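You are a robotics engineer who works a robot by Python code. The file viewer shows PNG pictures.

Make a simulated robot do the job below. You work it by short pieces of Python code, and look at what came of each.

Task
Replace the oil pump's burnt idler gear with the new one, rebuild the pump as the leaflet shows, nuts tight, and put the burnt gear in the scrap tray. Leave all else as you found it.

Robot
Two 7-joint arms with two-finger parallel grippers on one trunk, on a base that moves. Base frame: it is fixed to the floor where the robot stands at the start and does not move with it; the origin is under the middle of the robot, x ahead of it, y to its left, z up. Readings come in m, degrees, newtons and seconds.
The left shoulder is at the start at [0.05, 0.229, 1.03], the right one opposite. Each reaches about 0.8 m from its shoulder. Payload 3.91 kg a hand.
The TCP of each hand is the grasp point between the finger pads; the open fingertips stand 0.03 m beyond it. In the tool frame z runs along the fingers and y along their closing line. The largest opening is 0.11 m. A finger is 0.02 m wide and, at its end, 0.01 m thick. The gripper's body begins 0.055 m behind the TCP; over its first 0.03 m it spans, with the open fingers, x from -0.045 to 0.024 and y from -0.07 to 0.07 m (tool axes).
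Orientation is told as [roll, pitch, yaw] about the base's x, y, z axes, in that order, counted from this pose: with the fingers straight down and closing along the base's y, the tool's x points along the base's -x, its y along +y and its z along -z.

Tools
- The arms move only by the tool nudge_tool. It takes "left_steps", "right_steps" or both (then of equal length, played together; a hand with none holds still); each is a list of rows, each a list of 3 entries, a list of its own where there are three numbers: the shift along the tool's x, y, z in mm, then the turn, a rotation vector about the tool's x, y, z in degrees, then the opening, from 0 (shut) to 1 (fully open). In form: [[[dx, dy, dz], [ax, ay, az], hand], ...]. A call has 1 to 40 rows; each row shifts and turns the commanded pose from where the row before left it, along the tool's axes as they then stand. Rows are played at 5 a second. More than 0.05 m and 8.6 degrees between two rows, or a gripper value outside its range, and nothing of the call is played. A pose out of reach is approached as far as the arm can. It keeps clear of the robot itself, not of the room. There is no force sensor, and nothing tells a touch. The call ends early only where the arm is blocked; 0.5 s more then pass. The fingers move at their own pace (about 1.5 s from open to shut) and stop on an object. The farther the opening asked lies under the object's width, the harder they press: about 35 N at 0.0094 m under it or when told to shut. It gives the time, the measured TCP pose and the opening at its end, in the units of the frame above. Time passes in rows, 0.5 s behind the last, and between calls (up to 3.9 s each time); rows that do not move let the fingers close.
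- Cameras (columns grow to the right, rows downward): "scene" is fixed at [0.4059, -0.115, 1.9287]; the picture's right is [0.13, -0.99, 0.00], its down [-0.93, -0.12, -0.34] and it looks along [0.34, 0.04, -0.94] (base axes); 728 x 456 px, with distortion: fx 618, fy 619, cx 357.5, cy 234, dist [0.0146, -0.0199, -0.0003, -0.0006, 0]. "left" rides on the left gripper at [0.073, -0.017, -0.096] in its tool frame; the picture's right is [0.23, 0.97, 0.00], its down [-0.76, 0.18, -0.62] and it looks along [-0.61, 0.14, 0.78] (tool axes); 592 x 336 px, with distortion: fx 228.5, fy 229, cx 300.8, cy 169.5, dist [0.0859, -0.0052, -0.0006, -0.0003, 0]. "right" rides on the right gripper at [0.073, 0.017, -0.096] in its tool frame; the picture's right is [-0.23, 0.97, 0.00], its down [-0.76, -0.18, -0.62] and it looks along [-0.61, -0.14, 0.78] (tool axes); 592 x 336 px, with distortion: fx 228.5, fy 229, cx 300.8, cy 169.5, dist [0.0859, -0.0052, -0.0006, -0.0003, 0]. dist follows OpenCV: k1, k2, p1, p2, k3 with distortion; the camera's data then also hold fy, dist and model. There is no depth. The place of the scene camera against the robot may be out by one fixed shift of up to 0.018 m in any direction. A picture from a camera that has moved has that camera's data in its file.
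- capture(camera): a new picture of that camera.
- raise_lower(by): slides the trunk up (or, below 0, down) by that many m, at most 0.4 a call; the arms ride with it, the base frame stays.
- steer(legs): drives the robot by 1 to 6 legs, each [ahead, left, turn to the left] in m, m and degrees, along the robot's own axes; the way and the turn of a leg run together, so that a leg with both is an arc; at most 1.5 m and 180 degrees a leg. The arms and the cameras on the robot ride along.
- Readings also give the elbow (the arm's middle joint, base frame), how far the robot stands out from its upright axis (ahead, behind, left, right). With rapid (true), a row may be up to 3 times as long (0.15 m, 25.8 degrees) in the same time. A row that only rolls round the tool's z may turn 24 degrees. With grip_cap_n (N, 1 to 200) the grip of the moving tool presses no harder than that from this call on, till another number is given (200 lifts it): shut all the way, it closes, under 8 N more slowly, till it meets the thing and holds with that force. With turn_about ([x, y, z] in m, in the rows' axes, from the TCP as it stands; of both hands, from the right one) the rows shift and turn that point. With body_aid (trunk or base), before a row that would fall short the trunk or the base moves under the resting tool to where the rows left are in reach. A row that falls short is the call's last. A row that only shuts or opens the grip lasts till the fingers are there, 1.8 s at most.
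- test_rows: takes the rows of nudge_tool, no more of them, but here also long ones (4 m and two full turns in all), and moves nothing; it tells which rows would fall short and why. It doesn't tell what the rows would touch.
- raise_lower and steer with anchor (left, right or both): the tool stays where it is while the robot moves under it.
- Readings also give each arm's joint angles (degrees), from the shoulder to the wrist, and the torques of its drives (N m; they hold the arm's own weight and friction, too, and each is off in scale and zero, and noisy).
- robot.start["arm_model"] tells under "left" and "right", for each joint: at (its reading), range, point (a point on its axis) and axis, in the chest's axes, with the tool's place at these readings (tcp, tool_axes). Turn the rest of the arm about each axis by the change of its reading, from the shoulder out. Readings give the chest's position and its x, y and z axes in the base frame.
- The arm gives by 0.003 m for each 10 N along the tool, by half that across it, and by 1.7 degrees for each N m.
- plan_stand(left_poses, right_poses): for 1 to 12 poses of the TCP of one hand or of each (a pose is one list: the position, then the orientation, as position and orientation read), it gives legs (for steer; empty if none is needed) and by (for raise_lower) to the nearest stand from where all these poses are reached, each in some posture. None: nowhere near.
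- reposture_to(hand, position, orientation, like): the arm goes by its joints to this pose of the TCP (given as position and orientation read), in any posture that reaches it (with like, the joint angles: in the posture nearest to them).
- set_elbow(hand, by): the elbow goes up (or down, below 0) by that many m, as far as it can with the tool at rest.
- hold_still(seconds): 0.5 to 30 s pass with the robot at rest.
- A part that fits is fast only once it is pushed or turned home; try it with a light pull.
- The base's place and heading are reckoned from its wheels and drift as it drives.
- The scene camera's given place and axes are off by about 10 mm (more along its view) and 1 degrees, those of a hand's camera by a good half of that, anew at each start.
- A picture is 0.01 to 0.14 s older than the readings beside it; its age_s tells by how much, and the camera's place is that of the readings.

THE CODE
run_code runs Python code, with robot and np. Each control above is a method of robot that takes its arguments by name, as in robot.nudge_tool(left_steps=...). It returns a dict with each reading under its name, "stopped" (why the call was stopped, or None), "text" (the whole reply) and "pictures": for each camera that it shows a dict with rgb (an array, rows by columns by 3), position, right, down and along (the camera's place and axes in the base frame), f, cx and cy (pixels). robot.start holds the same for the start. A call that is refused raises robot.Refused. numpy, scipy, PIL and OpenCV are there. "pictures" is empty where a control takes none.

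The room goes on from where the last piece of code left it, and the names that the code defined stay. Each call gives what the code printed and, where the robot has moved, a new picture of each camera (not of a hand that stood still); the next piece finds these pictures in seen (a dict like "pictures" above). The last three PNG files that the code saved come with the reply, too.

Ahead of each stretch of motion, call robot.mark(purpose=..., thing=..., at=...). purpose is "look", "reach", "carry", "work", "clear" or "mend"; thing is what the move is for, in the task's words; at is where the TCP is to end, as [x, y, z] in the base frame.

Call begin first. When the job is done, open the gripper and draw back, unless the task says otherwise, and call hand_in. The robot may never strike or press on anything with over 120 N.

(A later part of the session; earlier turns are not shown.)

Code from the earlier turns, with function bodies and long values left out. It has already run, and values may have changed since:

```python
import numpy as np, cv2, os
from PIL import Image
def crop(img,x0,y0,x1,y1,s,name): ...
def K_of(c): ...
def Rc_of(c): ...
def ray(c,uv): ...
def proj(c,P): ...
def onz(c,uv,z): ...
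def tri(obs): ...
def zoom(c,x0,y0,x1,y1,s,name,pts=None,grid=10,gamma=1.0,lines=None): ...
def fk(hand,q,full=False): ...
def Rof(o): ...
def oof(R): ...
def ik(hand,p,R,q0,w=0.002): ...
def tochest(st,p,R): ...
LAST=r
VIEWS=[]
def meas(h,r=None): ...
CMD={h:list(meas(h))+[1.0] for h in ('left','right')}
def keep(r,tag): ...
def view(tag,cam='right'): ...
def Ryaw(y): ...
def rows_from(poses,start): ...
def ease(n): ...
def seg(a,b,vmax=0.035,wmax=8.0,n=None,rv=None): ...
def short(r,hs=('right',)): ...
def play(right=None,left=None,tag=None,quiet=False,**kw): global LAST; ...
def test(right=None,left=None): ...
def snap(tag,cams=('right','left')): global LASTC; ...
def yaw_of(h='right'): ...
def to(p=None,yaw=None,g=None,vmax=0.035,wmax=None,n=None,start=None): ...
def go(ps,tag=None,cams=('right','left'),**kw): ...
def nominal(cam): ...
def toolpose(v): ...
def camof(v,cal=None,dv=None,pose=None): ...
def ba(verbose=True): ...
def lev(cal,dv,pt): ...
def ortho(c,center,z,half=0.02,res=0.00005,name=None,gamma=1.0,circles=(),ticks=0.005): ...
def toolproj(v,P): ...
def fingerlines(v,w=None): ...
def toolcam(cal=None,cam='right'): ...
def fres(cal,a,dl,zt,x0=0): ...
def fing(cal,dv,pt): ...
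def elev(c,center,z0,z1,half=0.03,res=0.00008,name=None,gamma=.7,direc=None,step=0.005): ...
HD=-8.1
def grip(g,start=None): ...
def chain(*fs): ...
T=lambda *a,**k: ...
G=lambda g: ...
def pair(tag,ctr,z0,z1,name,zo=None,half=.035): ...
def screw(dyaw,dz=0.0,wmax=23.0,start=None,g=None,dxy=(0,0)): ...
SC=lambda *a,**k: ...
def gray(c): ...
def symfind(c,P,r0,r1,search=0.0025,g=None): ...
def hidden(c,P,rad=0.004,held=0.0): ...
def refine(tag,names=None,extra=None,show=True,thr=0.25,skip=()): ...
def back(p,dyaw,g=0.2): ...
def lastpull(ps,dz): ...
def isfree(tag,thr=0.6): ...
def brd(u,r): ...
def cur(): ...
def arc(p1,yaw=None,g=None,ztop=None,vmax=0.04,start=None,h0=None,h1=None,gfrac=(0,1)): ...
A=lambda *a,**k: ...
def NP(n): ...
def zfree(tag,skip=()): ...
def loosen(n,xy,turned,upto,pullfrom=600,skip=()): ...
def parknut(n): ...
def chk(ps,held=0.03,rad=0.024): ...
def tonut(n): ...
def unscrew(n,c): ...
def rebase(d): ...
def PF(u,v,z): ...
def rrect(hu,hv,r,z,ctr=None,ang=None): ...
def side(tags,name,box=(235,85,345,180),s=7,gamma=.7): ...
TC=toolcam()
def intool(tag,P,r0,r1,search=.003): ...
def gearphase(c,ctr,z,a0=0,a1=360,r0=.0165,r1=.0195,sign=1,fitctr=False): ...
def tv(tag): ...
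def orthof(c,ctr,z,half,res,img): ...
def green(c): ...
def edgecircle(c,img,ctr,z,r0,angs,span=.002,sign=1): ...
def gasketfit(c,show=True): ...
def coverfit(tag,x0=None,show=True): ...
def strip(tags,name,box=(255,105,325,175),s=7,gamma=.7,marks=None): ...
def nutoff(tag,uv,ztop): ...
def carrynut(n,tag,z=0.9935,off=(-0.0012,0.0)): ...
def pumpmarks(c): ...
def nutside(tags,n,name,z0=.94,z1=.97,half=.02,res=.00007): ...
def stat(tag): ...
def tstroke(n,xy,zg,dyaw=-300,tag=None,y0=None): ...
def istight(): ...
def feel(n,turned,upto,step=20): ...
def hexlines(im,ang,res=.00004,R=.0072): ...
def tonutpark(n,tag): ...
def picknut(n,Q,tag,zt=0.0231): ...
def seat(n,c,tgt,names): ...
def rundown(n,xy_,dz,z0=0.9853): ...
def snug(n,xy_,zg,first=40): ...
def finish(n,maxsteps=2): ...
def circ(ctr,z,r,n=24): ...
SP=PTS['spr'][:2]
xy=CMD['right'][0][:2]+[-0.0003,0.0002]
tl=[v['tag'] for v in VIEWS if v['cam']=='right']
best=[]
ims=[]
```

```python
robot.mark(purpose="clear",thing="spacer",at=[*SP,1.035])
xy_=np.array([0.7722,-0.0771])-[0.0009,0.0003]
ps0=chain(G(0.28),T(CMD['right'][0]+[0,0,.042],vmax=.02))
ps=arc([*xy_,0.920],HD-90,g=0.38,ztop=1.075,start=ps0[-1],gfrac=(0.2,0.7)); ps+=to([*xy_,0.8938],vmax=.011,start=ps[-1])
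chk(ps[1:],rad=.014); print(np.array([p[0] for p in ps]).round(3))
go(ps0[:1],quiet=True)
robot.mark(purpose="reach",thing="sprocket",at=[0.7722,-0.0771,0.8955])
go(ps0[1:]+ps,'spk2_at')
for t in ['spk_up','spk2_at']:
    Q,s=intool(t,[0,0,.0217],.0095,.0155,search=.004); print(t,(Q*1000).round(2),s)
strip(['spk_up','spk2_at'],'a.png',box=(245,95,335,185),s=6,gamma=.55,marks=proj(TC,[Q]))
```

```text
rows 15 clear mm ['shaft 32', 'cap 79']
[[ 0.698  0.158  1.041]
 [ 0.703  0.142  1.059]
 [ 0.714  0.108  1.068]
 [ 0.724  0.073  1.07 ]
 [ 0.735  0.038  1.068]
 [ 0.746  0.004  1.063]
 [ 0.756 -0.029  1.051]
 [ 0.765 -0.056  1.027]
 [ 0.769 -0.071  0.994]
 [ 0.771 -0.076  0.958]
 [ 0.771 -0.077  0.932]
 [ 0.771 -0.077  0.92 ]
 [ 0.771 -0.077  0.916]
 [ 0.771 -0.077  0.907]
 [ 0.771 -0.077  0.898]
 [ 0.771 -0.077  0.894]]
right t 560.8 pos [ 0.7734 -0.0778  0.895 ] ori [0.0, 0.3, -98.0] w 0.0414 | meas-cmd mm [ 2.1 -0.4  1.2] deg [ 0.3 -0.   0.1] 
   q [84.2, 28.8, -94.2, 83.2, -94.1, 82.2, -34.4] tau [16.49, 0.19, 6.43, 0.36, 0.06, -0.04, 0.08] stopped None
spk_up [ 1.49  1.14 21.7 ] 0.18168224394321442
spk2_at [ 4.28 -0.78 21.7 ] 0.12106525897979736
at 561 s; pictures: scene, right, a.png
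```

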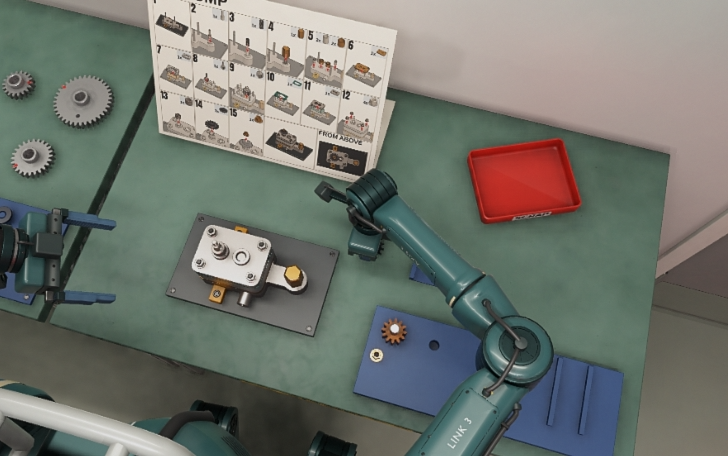

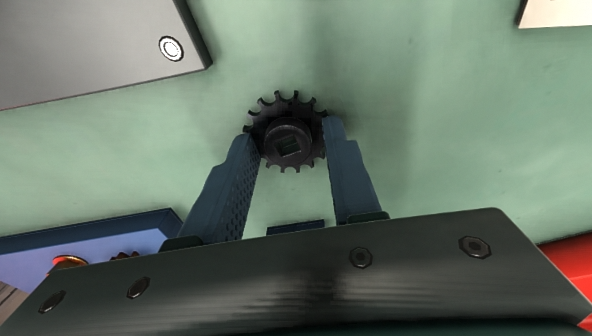

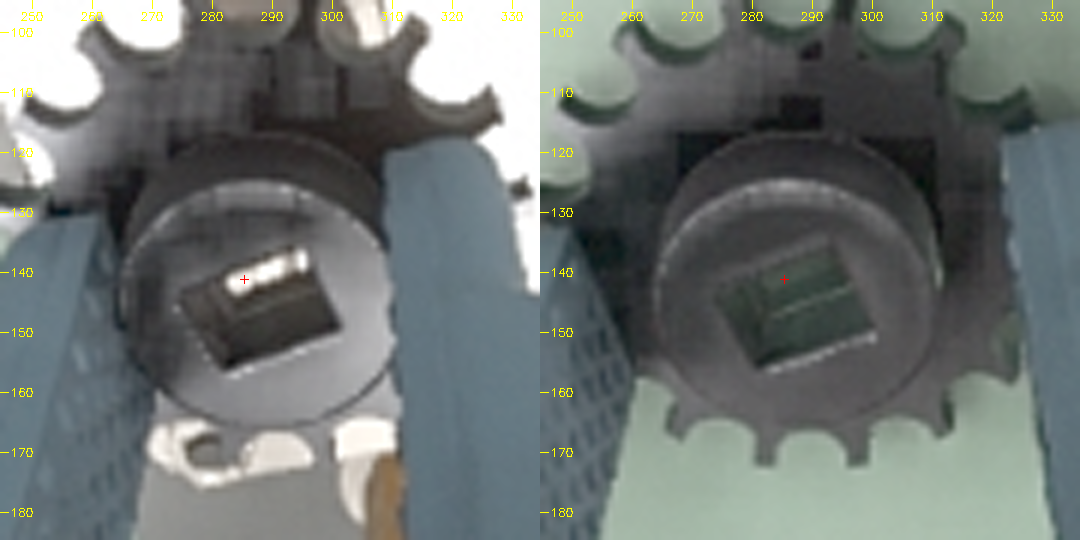

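```python
go(chain(G(0)),'spk2_g',cams=('right',))
robot.mark(purpose="carry",thing="sprocket",at=[*SP,1.006])
xy=SP+[-0.0005,0.0004]
ps=chain(T(CMD['right'][0]+[0,0,.02],vmax=.02),A([*xy,1.05],HD-92,ztop=1.115),T([*xy,1.0355],vmax=.008))
chk(ps,held=.037,rad=.026); print(np.array([p[0] for p in ps]).round(3)); go(ps,'spk2_hov')
c=refine('spk2_hov',names=['sFR','sNR','lugF'])
c0=refine('spk_up',names=['sFR','sNR','lugF'])
strip(['spk_up','spk2_hov'],'a.png',box=(235,60,345,185),s=5,gamma=.6)
nutside(['spk_up','spk2_hov'],'spr','b.png',z0=.965,z1=1.025,half=.032,res=.00011)
```

```text
right t 561.6 pos [ 0.7727 -0.078   0.8968] ori [-0.1, 0.3, -98.0] w 0.0268 | meas-cmd mm [ 1.4 -0.6  3. ] deg [0.3 0.1 0.1] 
   q [84.3, 28.8, -94.2, 83.3, -94.1, 82.3, -34.4] tau [16.7, 0.62, 6.26, 0.34, 0.09, -0.05, 0.1] stopped None
rows 17 clear mm ['shaft 3', 'cap 83']
[[ 0.771 -0.077  0.904]
 [ 0.771 -0.077  0.914]
 [ 0.771 -0.077  0.926]
 [ 0.771 -0.077  0.953]
 [ 0.77  -0.074  0.991]
 [ 0.768 -0.066  1.028]
 [ 0.763 -0.051  1.062]
 [ 0.755 -0.024  1.087]
 [ 0.744  0.01   1.101]
 [ 0.733  0.045  1.107]
 [ 0.722  0.082  1.108]
 [ 0.711  0.117  1.103]
 [ 0.701  0.149  1.086]
 [ 0.698  0.159  1.062]
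 [ 0.698  0.16   1.05 ]
 [ 0.698  0.16   1.043]
 [ 0.698  0.16   1.036]]
right t 565.5 pos [0.6968 0.1605 1.037 ] ori [0.2, 0.1, -99.8] w 0.0268 | meas-cmd mm [-1.2  0.5  1.5] deg [ 0.1 -0.2  0.3] 
   q [99.4, -2.5, -86.8, 79.7, -81.4, 94.3, -4.5] tau [14.91, 1.69, 6.66, -1.27, 0.04, -0.07, 0.06] stopped None
spk2_hov TCP [0.697  0.1597 1.0364] [  0.19   0.1  -99.82] dv [ 0.3 -0.6 -0.9] sd [0.35 0.42 0.73] {'sFR': [-0.2, -0.1], 'sNR': [0.2, -0.1], 'lugF': [0.1, 0.1]}
spk_up TCP [0.6989 0.1593 1.0404] [ -0.06   0.05 -98.28] dv [-0.6 -0.4  0.1] sd [0.37 0.41 0.69] {'sFR': [-1.1, -0.0], 'sNR': [0.3, 0.3], 'lugF': [0.0, -0.1]}
at 565 s; pictures: scene, right, a.png, b.png
```

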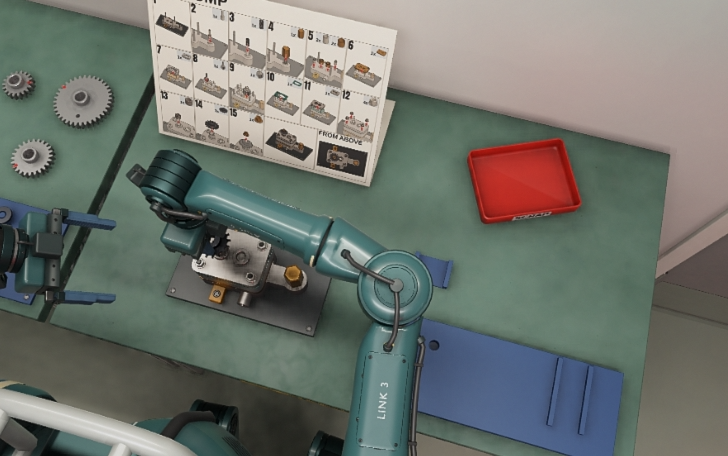

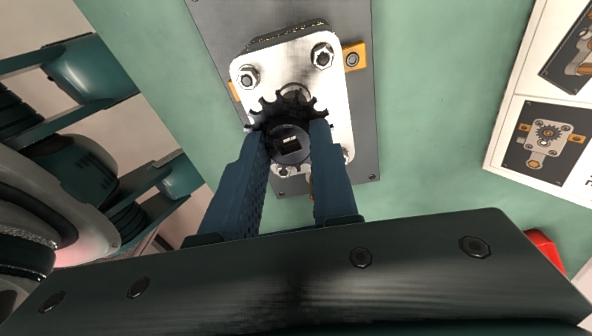

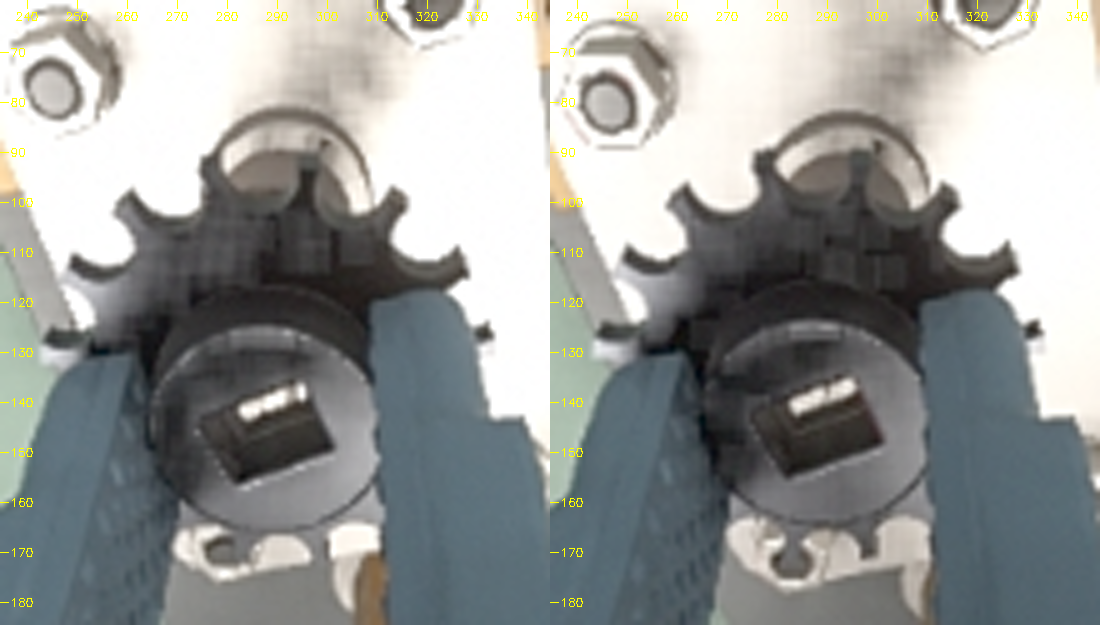

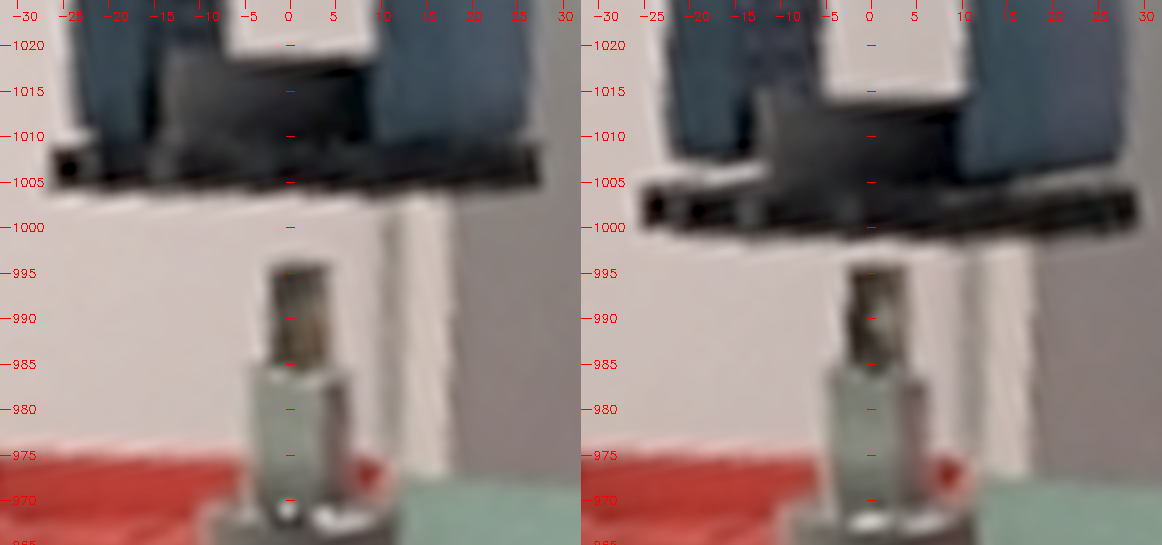

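```python
xy=CMD['right'][0][:2]+[0.0011,-0.0002]
go(chain(T([*xy,1.0228],vmax=.007)),'spk2_a')
c=refine('spk2_a',names=['sFR','sNR','lugF'])
nutside(['spk_up','spk2_a'],'spr','b.png',z0=.965,z1=1.025,half=.032,res=.00011)
strip(['spk_grip','spk2_a'],'a.png',box=(255,110,325,175),s=8,gamma=.6)
```

```text
right t 566.2 pos [0.6993 0.161  1.0255] ori [0.1, 0.0, -99.8] w 0.0268 | meas-cmd mm [0.2 1.2 2.7] deg [-0.  -0.1  0.3] 
   q [98.2, -2.5, -87.8, 79.8, -82.4, 93.2, -4.6] tau [15.74, 0.79, 6.8, -1.43, 0.02, -0.05, 0.09] stopped None
spk2_a TCP [0.6988 0.1601 1.0247] [  0.07   0.03 -99.86] dv [-0.4 -0.4  0.1] sd [0.34 0.39 0.63] {'sFR': [-0.5, -0.0], 'sNR': [0.1, 0.2], 'lugF': [0.2, -0.0]}
at 566 s; pictures: scene, right, b.png, a.png
```

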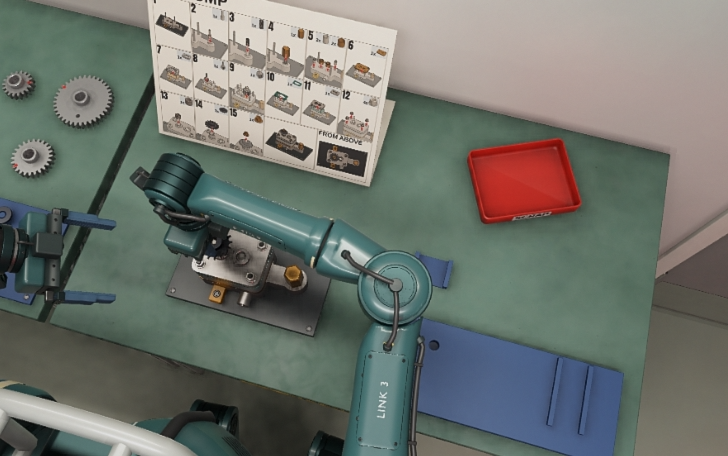

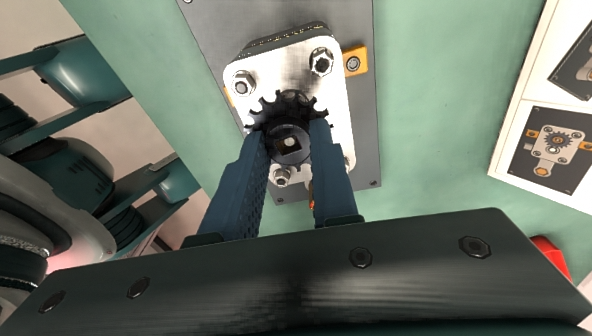

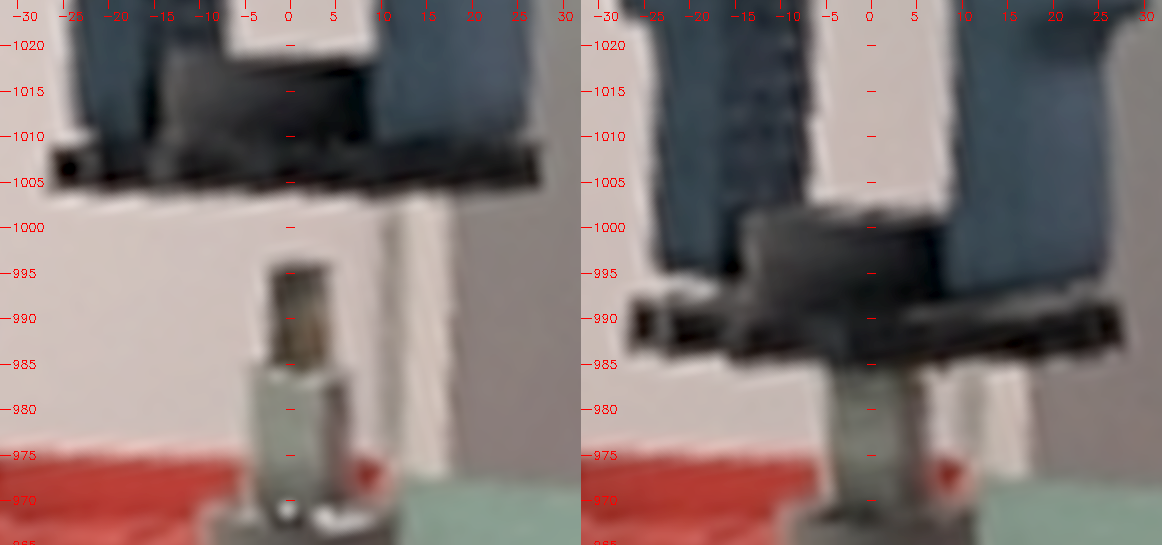

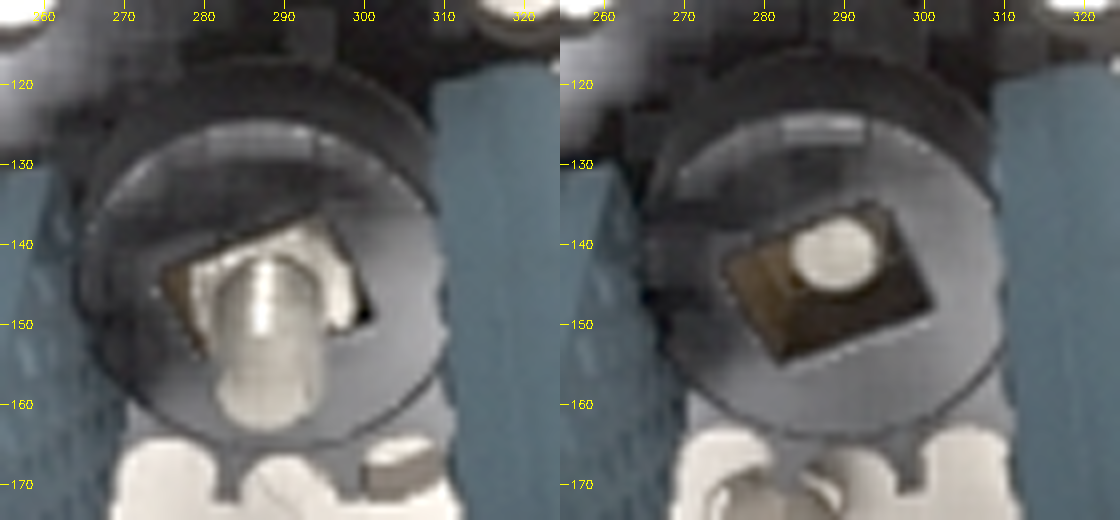

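```python
for zt in (0.0217,0.0227,0.0235):
    C4=np.array([onz(TC,u,zt) for u in [(275,142.3),(294.3,134.8),(301.3,147.7),(282.2,155.2)]]).reshape(4,3)
    print(zt,(C4.mean(0)*1000).round(2),(np.linalg.norm(C4-np.roll(C4,1,0),axis=1)*1000).round(1))
print('tip',(np.array(onz(TC,(288.8,141.3),0.0291))*1000).round(2))
print('ref slot',(np.array(onz(TC,(288.0,146.3),0.0217))*1000).round(2),'ref tip',(np.array(onz(TC,(286.8,157.7),1.0062-0.9956))*1000).round(2))
```

```text
0.0217 [ 1.3   0.12 21.7 ] [ 9.5 11.9  9.2 12.3]
0.0227 [ 0.7  -0.09 22.7 ] [ 9.5 12.   9.3 12.4]
0.0235 [ 0.22 -0.25 23.5 ] [ 9.6 12.1  9.3 12.5]
tip [-0.6  -0.32 29.1 ]
ref slot [ 0.6  -0.16 21.7 ] ref tip [ 0.58 -0.32 10.6 ]
at 566 s; pictures: none, as the robot has not moved
```

```python
xy=CMD['right'][0][:2]+[-0.0002,-0.0008]
go(chain(T([*xy,1.0215],n=1),T([*xy,1.0148],n=3)),quiet=True); stat('spk a'); print(LAST['right_position'])
if LAST['right_position'][2]<1.0185:
    go(chain(T([*xy,1.0038],vmax=.006)),quiet=True); stat('spk b')
snap('spk2_in')
c=refine('spk2_in',names=['sFR','sNR','lugF'])
nutside(['spk_grip','spk2_in'],'spr','b.png',z0=.95,z1=1.01,half=.032,res=.00011)
strip(['spk_grip','spk2_in'],'a.png',box=(255,110,325,175),s=8,gamma=.6)
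```

```text
spk a z 1.0172 z-cmd 2.4 yaw lag 0.3 w 0.0268 tau [15.15, 0.87, 6.19, -0.82, -0.12, -0.01, 0.11] 
[0.6991, 0.1593, 1.0172]
spk b z 1.0067 z-cmd 2.9 yaw lag 0.3 w 0.0268 tau [13.87, 1.24, 5.48, -0.73, 0.01, -0.13, 0.07] 
spk2_in TCP [0.6986 0.1593 1.007 ] [  0.11   0.15 -99.96] dv [-0.2 -1.1  0.3] sd [0.37 0.4  0.62] {'sFR': [-0.2, 0.1], 'sNR': [-0.2, -0.2], 'lugF': [0.4, 0.1]}
at 568 s; pictures: scene, right, b.png, a.png
```

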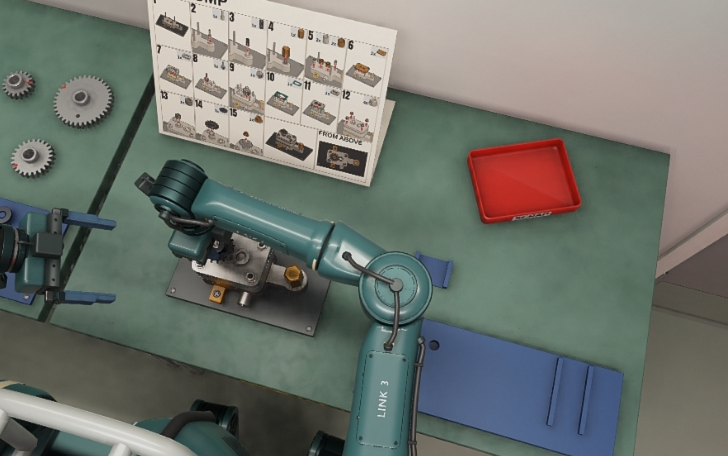

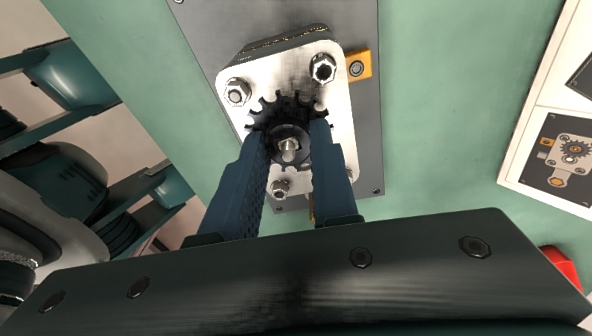

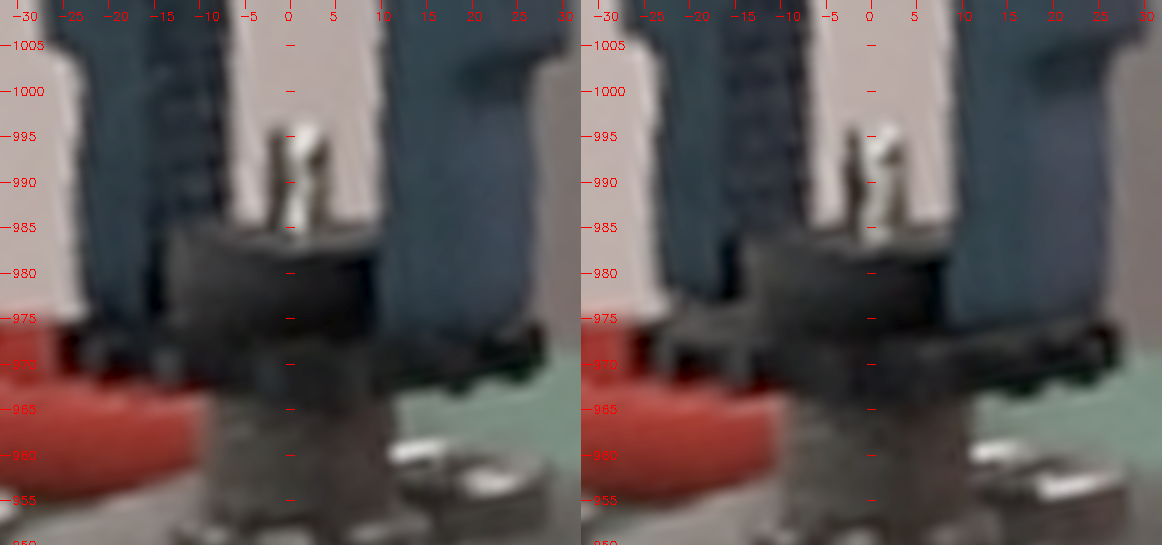

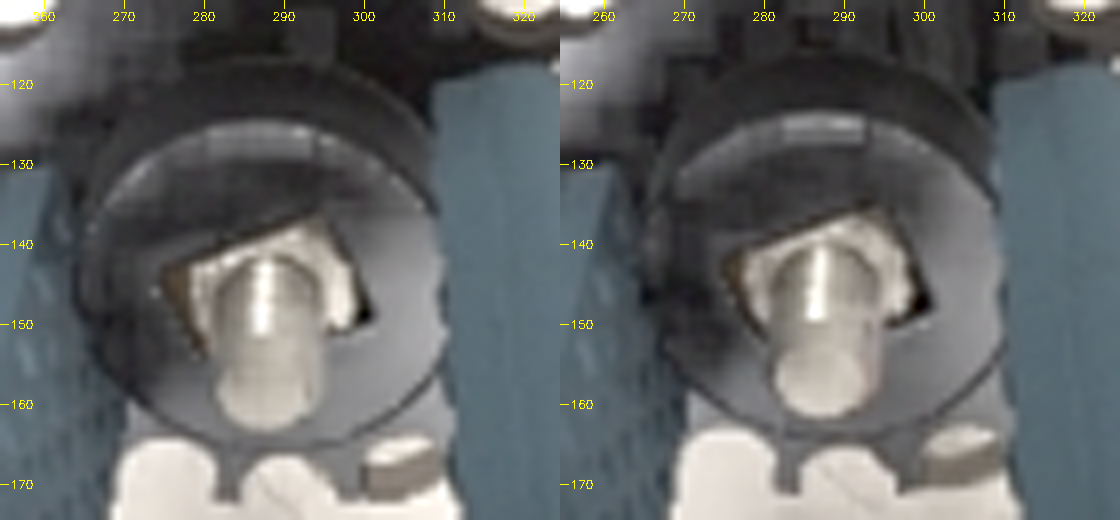

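```python
ims=[]
for t in ['sn_down','spc2_at']:
    cc=camof(view(t)); print(t,cc['TP'],oof(cc['TR']).round(1))
    Qs,s=symfind(cc,np.array([0.5759,-0.1157,0.890]),.002,.0055,search=.004); print(t,Qs,s)
    ims.append(ortho(cc,[0.5759,-0.1157],0.890,.016,.00006,gamma=.8,circles=(.006,)))
Image.fromarray(np.hstack(ims)).save('a.png')
strip(['sn_grip','sn_1500','sn_over','sn_down'],'b.png',box=(265,105,315,170),s=7)
for t in ['sn_1500','sn_over','sn_down']:
    Q,s=intool(t,[0,0,.0225],.002,.0055,search=.004); print(t,(Q*1000).round(2),s)
nutside(['sn_grip','sn_1500'],'spr','c.png',z0=.965,z1=1.015,half=.025,res=.0001)
```

```text
sn_down [ 0.5756 -0.1153  0.9141] [-0.1  0.1 -8.3]
sn_down [ 0.5755 -0.1155  0.89  ] 0.5975254774093628
spc2_at [ 0.5664 -0.1562  0.9129] [ -0.2  -0.1 -97.9]
spc2_at [ 0.5753 -0.1153  0.89  ] 0.8113715052604675
sn_1500 [ 0.18  0.06 22.5 ] 0.5531120896339417
sn_over [-0.03  0.46 22.5 ] 0.3851914405822754
sn_down [ 0.98  0.12 22.5 ] 0.5999601483345032
at 568 s; pictures: a.png, b.png, c.png
```

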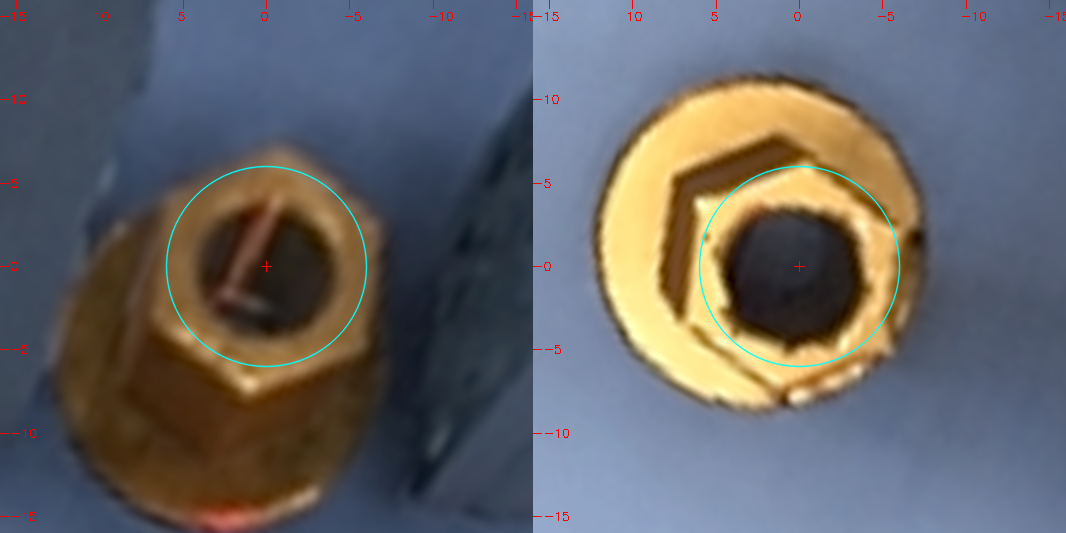

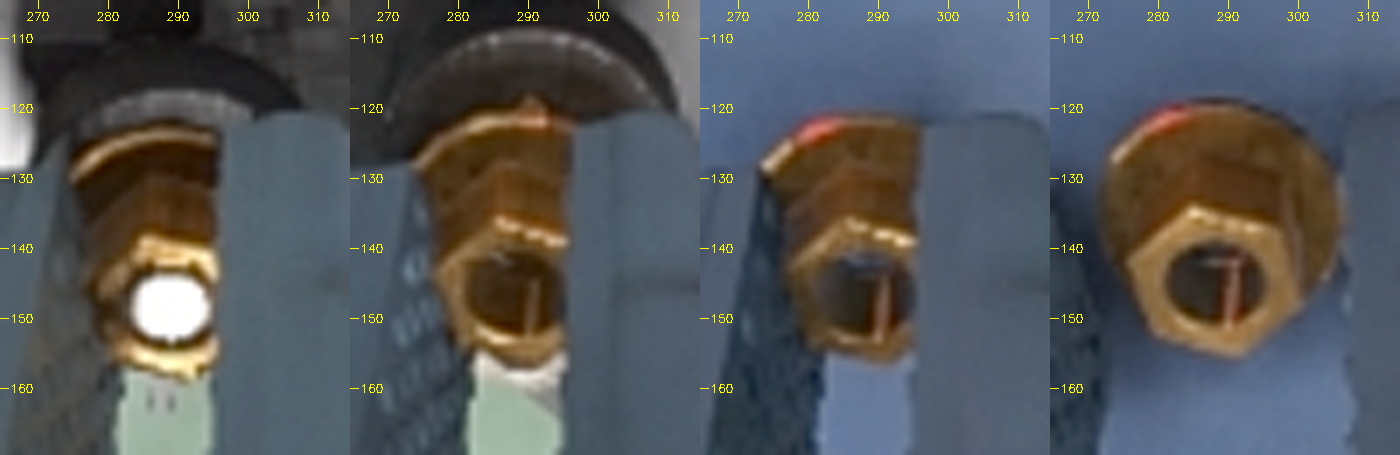

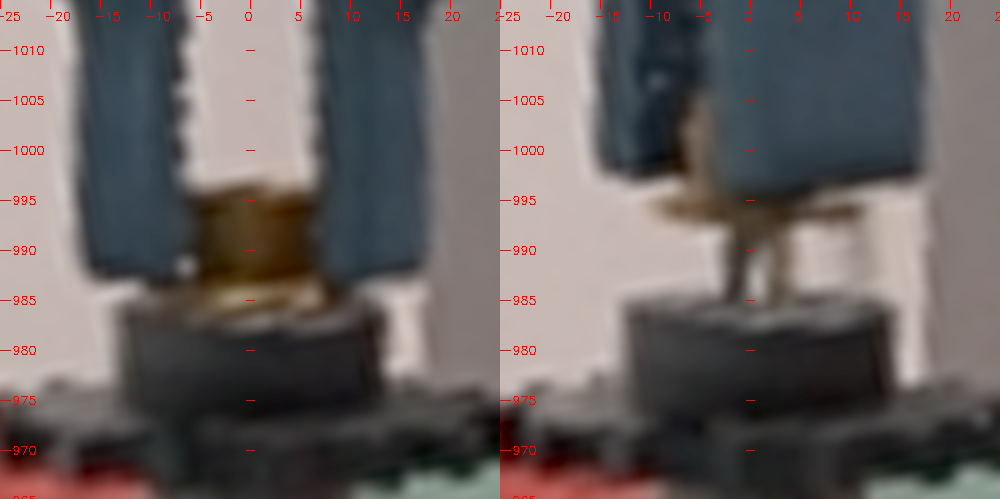

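```python
robot.mark(purpose="clear",thing="sprocket",at=[*SP,1.035])
xy_=np.array([0.5754,-0.1154])-[0.0008,0.0005]
ps0=chain(G(0.34),T(CMD['right'][0]+[0,0,.028],vmax=.016))
ps=arc([*xy_,0.935],HD,g=0.22,ztop=1.085,start=ps0[-1],gfrac=(0.2,0.7)); ps+=to([*xy_,0.9112],vmax=.010,start=ps[-1])
chk(ps[1:],rad=.02); print(np.array([p[0] for p in ps]).round(3))
go(ps0[:1],quiet=True)
robot.mark(purpose="reach",thing="sprocket nut",at=[0.5754,-0.1154,0.913])
go(ps0[1:]+ps,'sn2_at')
zt=LAST['right_position'][2]-0.0003-0.8905
Q,s=intool('sn2_at',[0,0,zt],.002,.0055,search=.004); print((Q*1000).round(2),s)
strip(['sn_down','sn2_at'],'a.png',box=(255,105,325,170),s=7,marks=proj(TC,[Q]))
```

```text
rows 16 clear mm ['shaft 37', 'cap 94']
[[ 0.698  0.158  1.044]
 [ 0.692  0.143  1.064]
 [ 0.677  0.11   1.075]
 [ 0.661  0.076  1.079]
 [ 0.646  0.042  1.08 ]
 [ 0.63   0.008  1.077]
 [ 0.615 -0.026  1.072]
 [ 0.6   -0.059  1.062]
 [ 0.587 -0.088  1.042]
 [ 0.579 -0.107  1.011]
 [ 0.575 -0.114  0.974]
 [ 0.575 -0.116  0.947]
 [ 0.575 -0.116  0.935]
 [ 0.575 -0.116  0.931]
 [ 0.575 -0.116  0.923]
 [ 0.575 -0.116  0.915]
 [ 0.575 -0.116  0.911]]
right t 573.2 pos [ 0.5746 -0.1155  0.914 ] ori [0.0, 0.0, -8.3] w 0.0247 | meas-cmd mm [0.  0.4 2.8] deg [ 0.   0.  -0.2] 
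   q [80.0, 56.6, -89.6, 132.5, -99.4, 87.9, -103.0] tau [10.11, 1.43, 5.21, 1.22, 0.06, -0.03, 0.05] stopped None
[-0.86  1.28 23.2 ] 0.5593810081481934
at 573 s; pictures: scene, right, a.png
```

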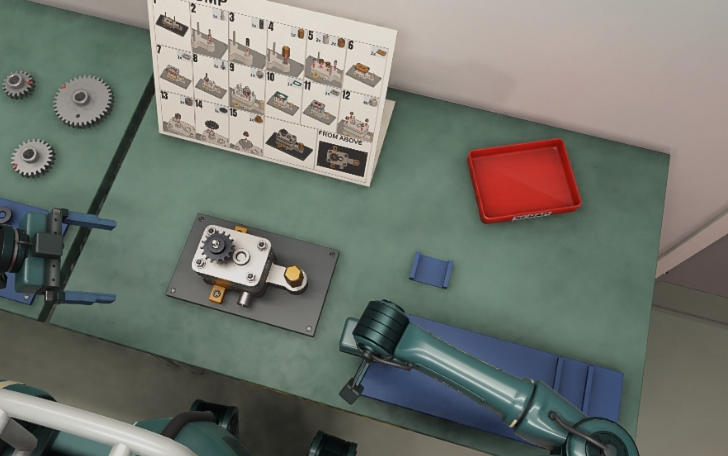

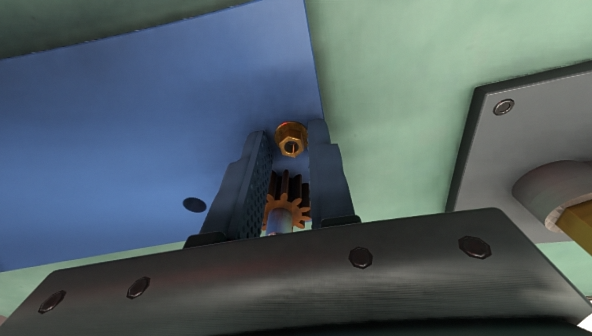

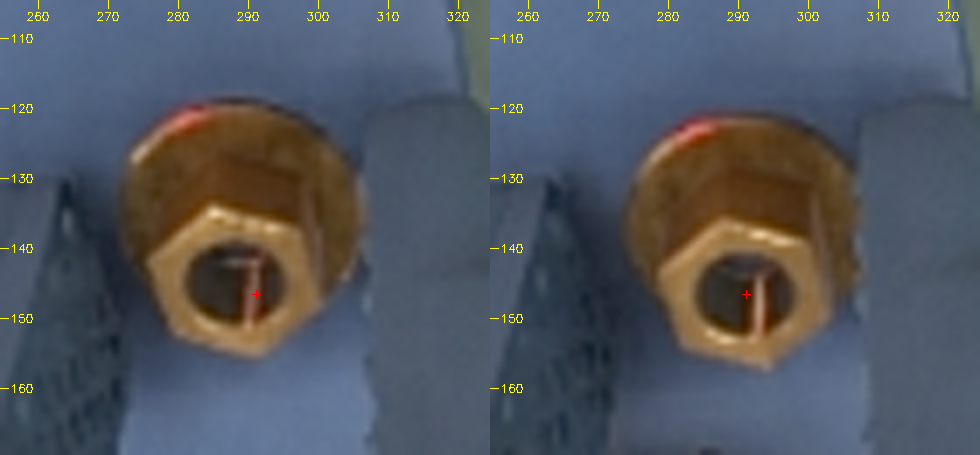

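```python
picknut('sn',Q,'sn2_g',zt=0.0226)
robot.mark(purpose="carry",thing="sprocket nut",at=[*SP,1.024])
xy=SP+[-0.0006,0.0]
ps=chain(T(CMD['right'][0]+[0,0,.03],vmax=.02),A([*xy,1.046],HD+60,ztop=1.105),T([*xy,1.033],vmax=.008))
chk(ps,held=.035,rad=.012); print(np.array([p[0] for p in ps]).round(3)[:7]); go(ps,'sn2_hov')
c=refine('sn2_hov',names=['sFR','sNR','sNL','idl'])
c0=refine('sn_1500',names=['sFR','sNR','sNL','idl'])
Qq,s=intool('sn2_hov',[0,0,.0225],.002,.0055,search=.003); print((Qq*1000).round(2),s)
strip(['sn_1500','sn2_hov'],'a.png',box=(262,95,318,165),s=8)
nutside(['sn_1500','sn2_hov'],'spr','b.png',z0=.975,z1=1.015,half=.022,res=.00008)
```

```text
right t 573.9 pos [ 0.5765 -0.1142  0.9128] ori [0.0, 0.0, -8.3] w 0.0122 | meas-cmd mm [0.9 0.6 2.2] deg [ 0.   0.  -0.2] 
   q [81.0, 56.2, -91.0, 132.3, -99.5, 87.1, -102.7] tau [10.12, 0.93, 5.36, 1.34, 0.12, -0.03, 0.07] stopped None
rows 17 clear mm ['shaft 3', 'cap 92']
[[ 0.576 -0.115  0.926]
 [ 0.576 -0.115  0.941]
 [ 0.576 -0.115  0.953]
 [ 0.576 -0.113  0.981]
 [ 0.579 -0.107  1.019]
 [ 0.586 -0.091  1.053]
 [ 0.599 -0.063  1.077]]
right t 577.7 pos [0.6987 0.1603 1.0349] ori [-0.3, 0.0, 51.9] w 0.0121 | meas-cmd mm [0.8 0.7 1.9] deg [-0.2 -0.2  0. ] 
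   q [98.3, -2.8, -86.1, 79.3, -82.8, 95.0, -156.4] tau [14.91, 1.69, 6.39, -0.77, 0.14, 0.01, 0.03] stopped None
sn2_hov TCP [0.698  0.1597 1.035 ] [-0.25 -0.01 51.91] dv [-0.1 -1.4  0.7] sd [0.32 0.28 0.72] {'sNL': [0.1, 0.6], 'idl': [-0.1, -0.3]}
sn_1500 TCP [0.6982 0.1587 1.0281] [ 0.1  -0.01 51.98] dv [-1.7 -1.4  0.1] sd [0.3  0.25 0.65] {'sNL': [0.1, -0.1], 'idl': [-0.1, -0.0]}
[ 0.06 -0.05 22.5 ] 0.5026198029518127
at 578 s; pictures: scene, right, a.png, b.png
```

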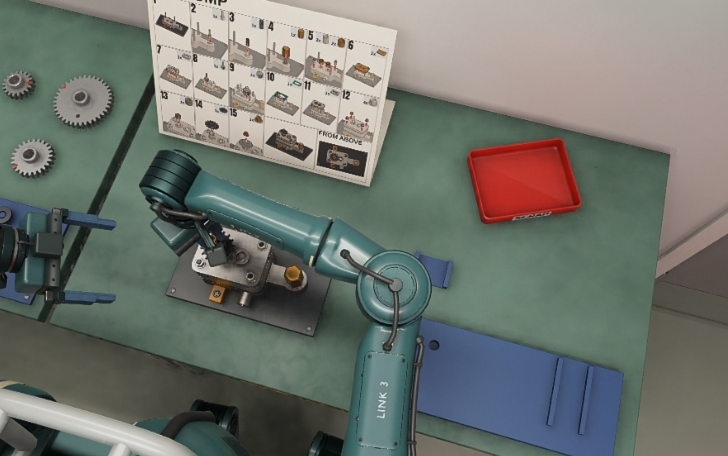

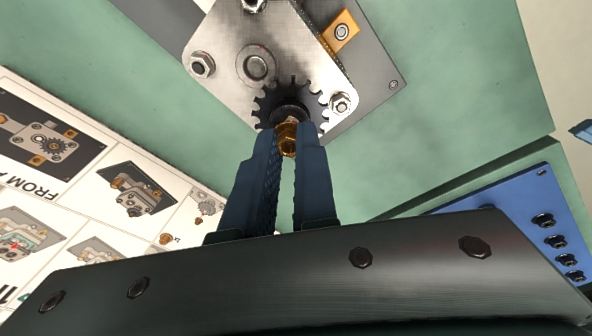

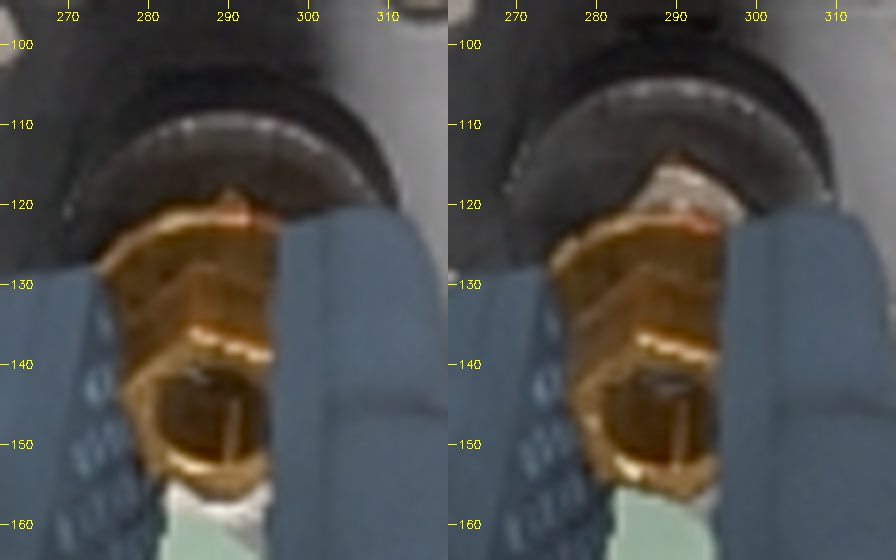

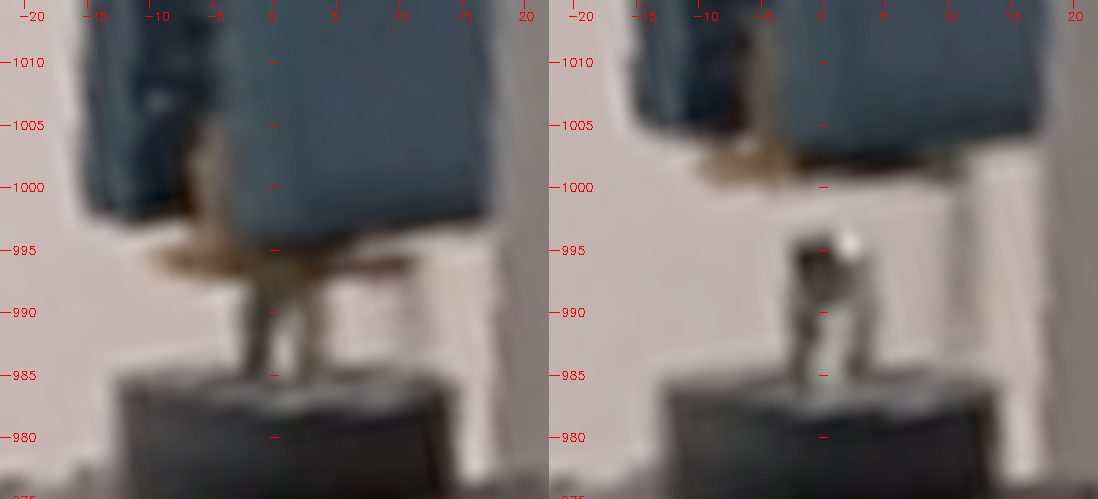

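```python
xy=CMD['right'][0][:2]+[0.0002,-0.0004]; dz=0.0018
go(chain(T([*xy,1.0302-dz],n=1),T([*xy,1.0248-dz],n=2)),'sn2_a',quiet=True); stat('sn2_a'); print(LAST['right_position'])
strip(['sn_1500','sn2_a'],'a.png',box=(262,95,318,165),s=8)
nutside(['sn_1500','sn2_a'],'spr','b.png',z0=.975,z1=1.015,half=.022,res=.00008)
```

```text
sn2_a z 1.0260 z-cmd 3.0 yaw lag -0.0 w 0.0121 tau [14.74, 0.94, 6.0, -0.81, 0.04, 0.06, 0.11] 
[0.6988, 0.1598, 1.026]
at 579 s; pictures: scene, right, a.png, b.png
```

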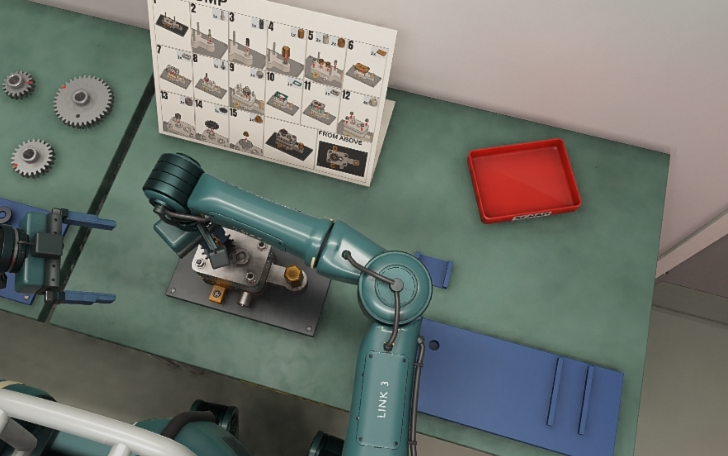

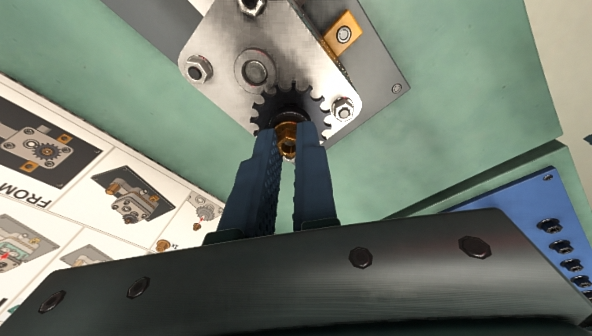

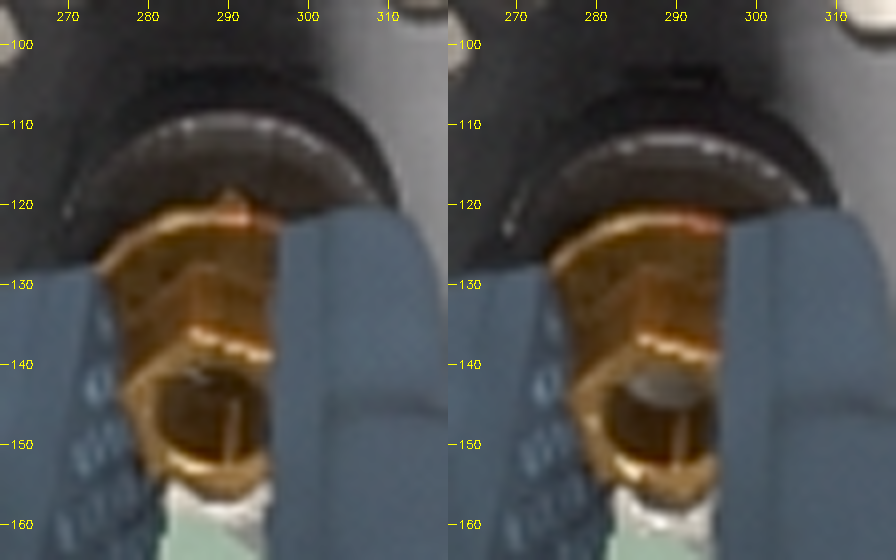

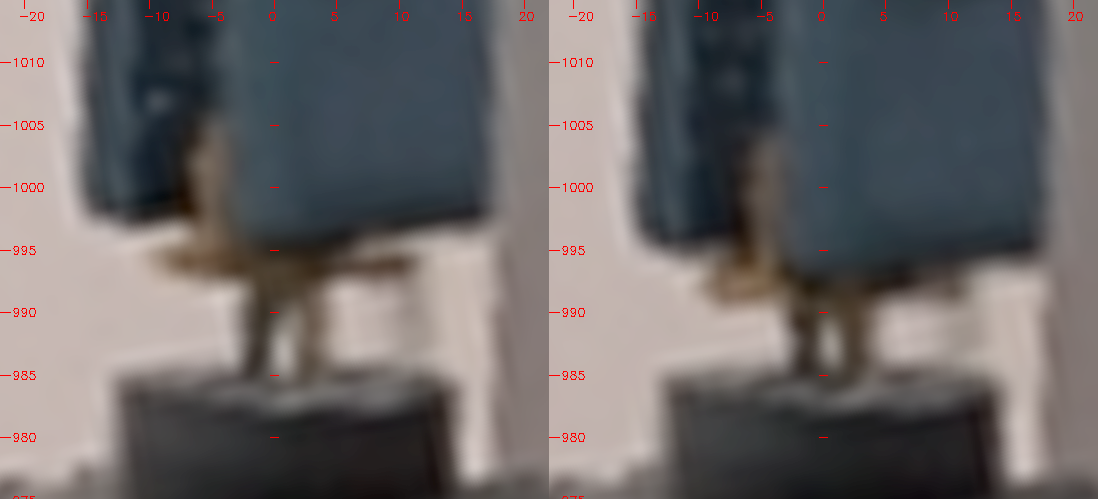

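```python
z0=1.0237; dz=0.0014
robot.mark(purpose="work",thing="sprocket nut",at=[*SP,1.018])
ps=to([*xy,z0-dz-0.002],n=1); ps+=screw(-300,-0.0007,start=ps[-1])
go(ps,'sn3_300',quiet=True); stat('sn3_300')
for k in range(1,4):
    tstroke('sn',xy,z0-dz-0.0004-k*0.00104,tag='sn3_%d'%(300*(k+1)))
    if LAST['stopped'] or LAST['right_gripper_width']>0.0126: break
nutside(['sn2_a','sn3_300','sn3_1200','sn_grip'],'spr','b.png',z0=.965,z1=1.01,half=.03,res=.00015)
ims=[ortho(camof(view(t)),SP,0.973,.032,.00013,gamma=.6) for t in ['sn3_300','sn3_1200','sn_grip']]
Image.fromarray(np.hstack(ims)).save('a.png')
```

```text
sn3_300 z 1.0222 z-cmd 2.6 yaw lag -0.0 w 0.0121 tau [14.36, 1.93, 4.96, -2.28, 0.45, 0.28, 0.11] 
sn3_600 z 1.0208 z-cmd 1.0 yaw lag -0.2 w 0.0121 tau [14.34, 1.88, 6.44, -3.77, 0.28, -0.22, 0.05] 
sn3_900 z 1.0214 z-cmd 2.6 yaw lag -0.0 w 0.0121 tau [13.35, 1.81, 4.85, -2.71, 0.33, 0.33, 0.13] 
sn3_1200 z 1.0197 z-cmd 2.0 yaw lag -0.0 w 0.0121 tau [14.29, 2.29, 5.72, -3.75, 0.14, 0.22, 0.06]
at 605 s; pictures: scene, right, b.png, a.png
```

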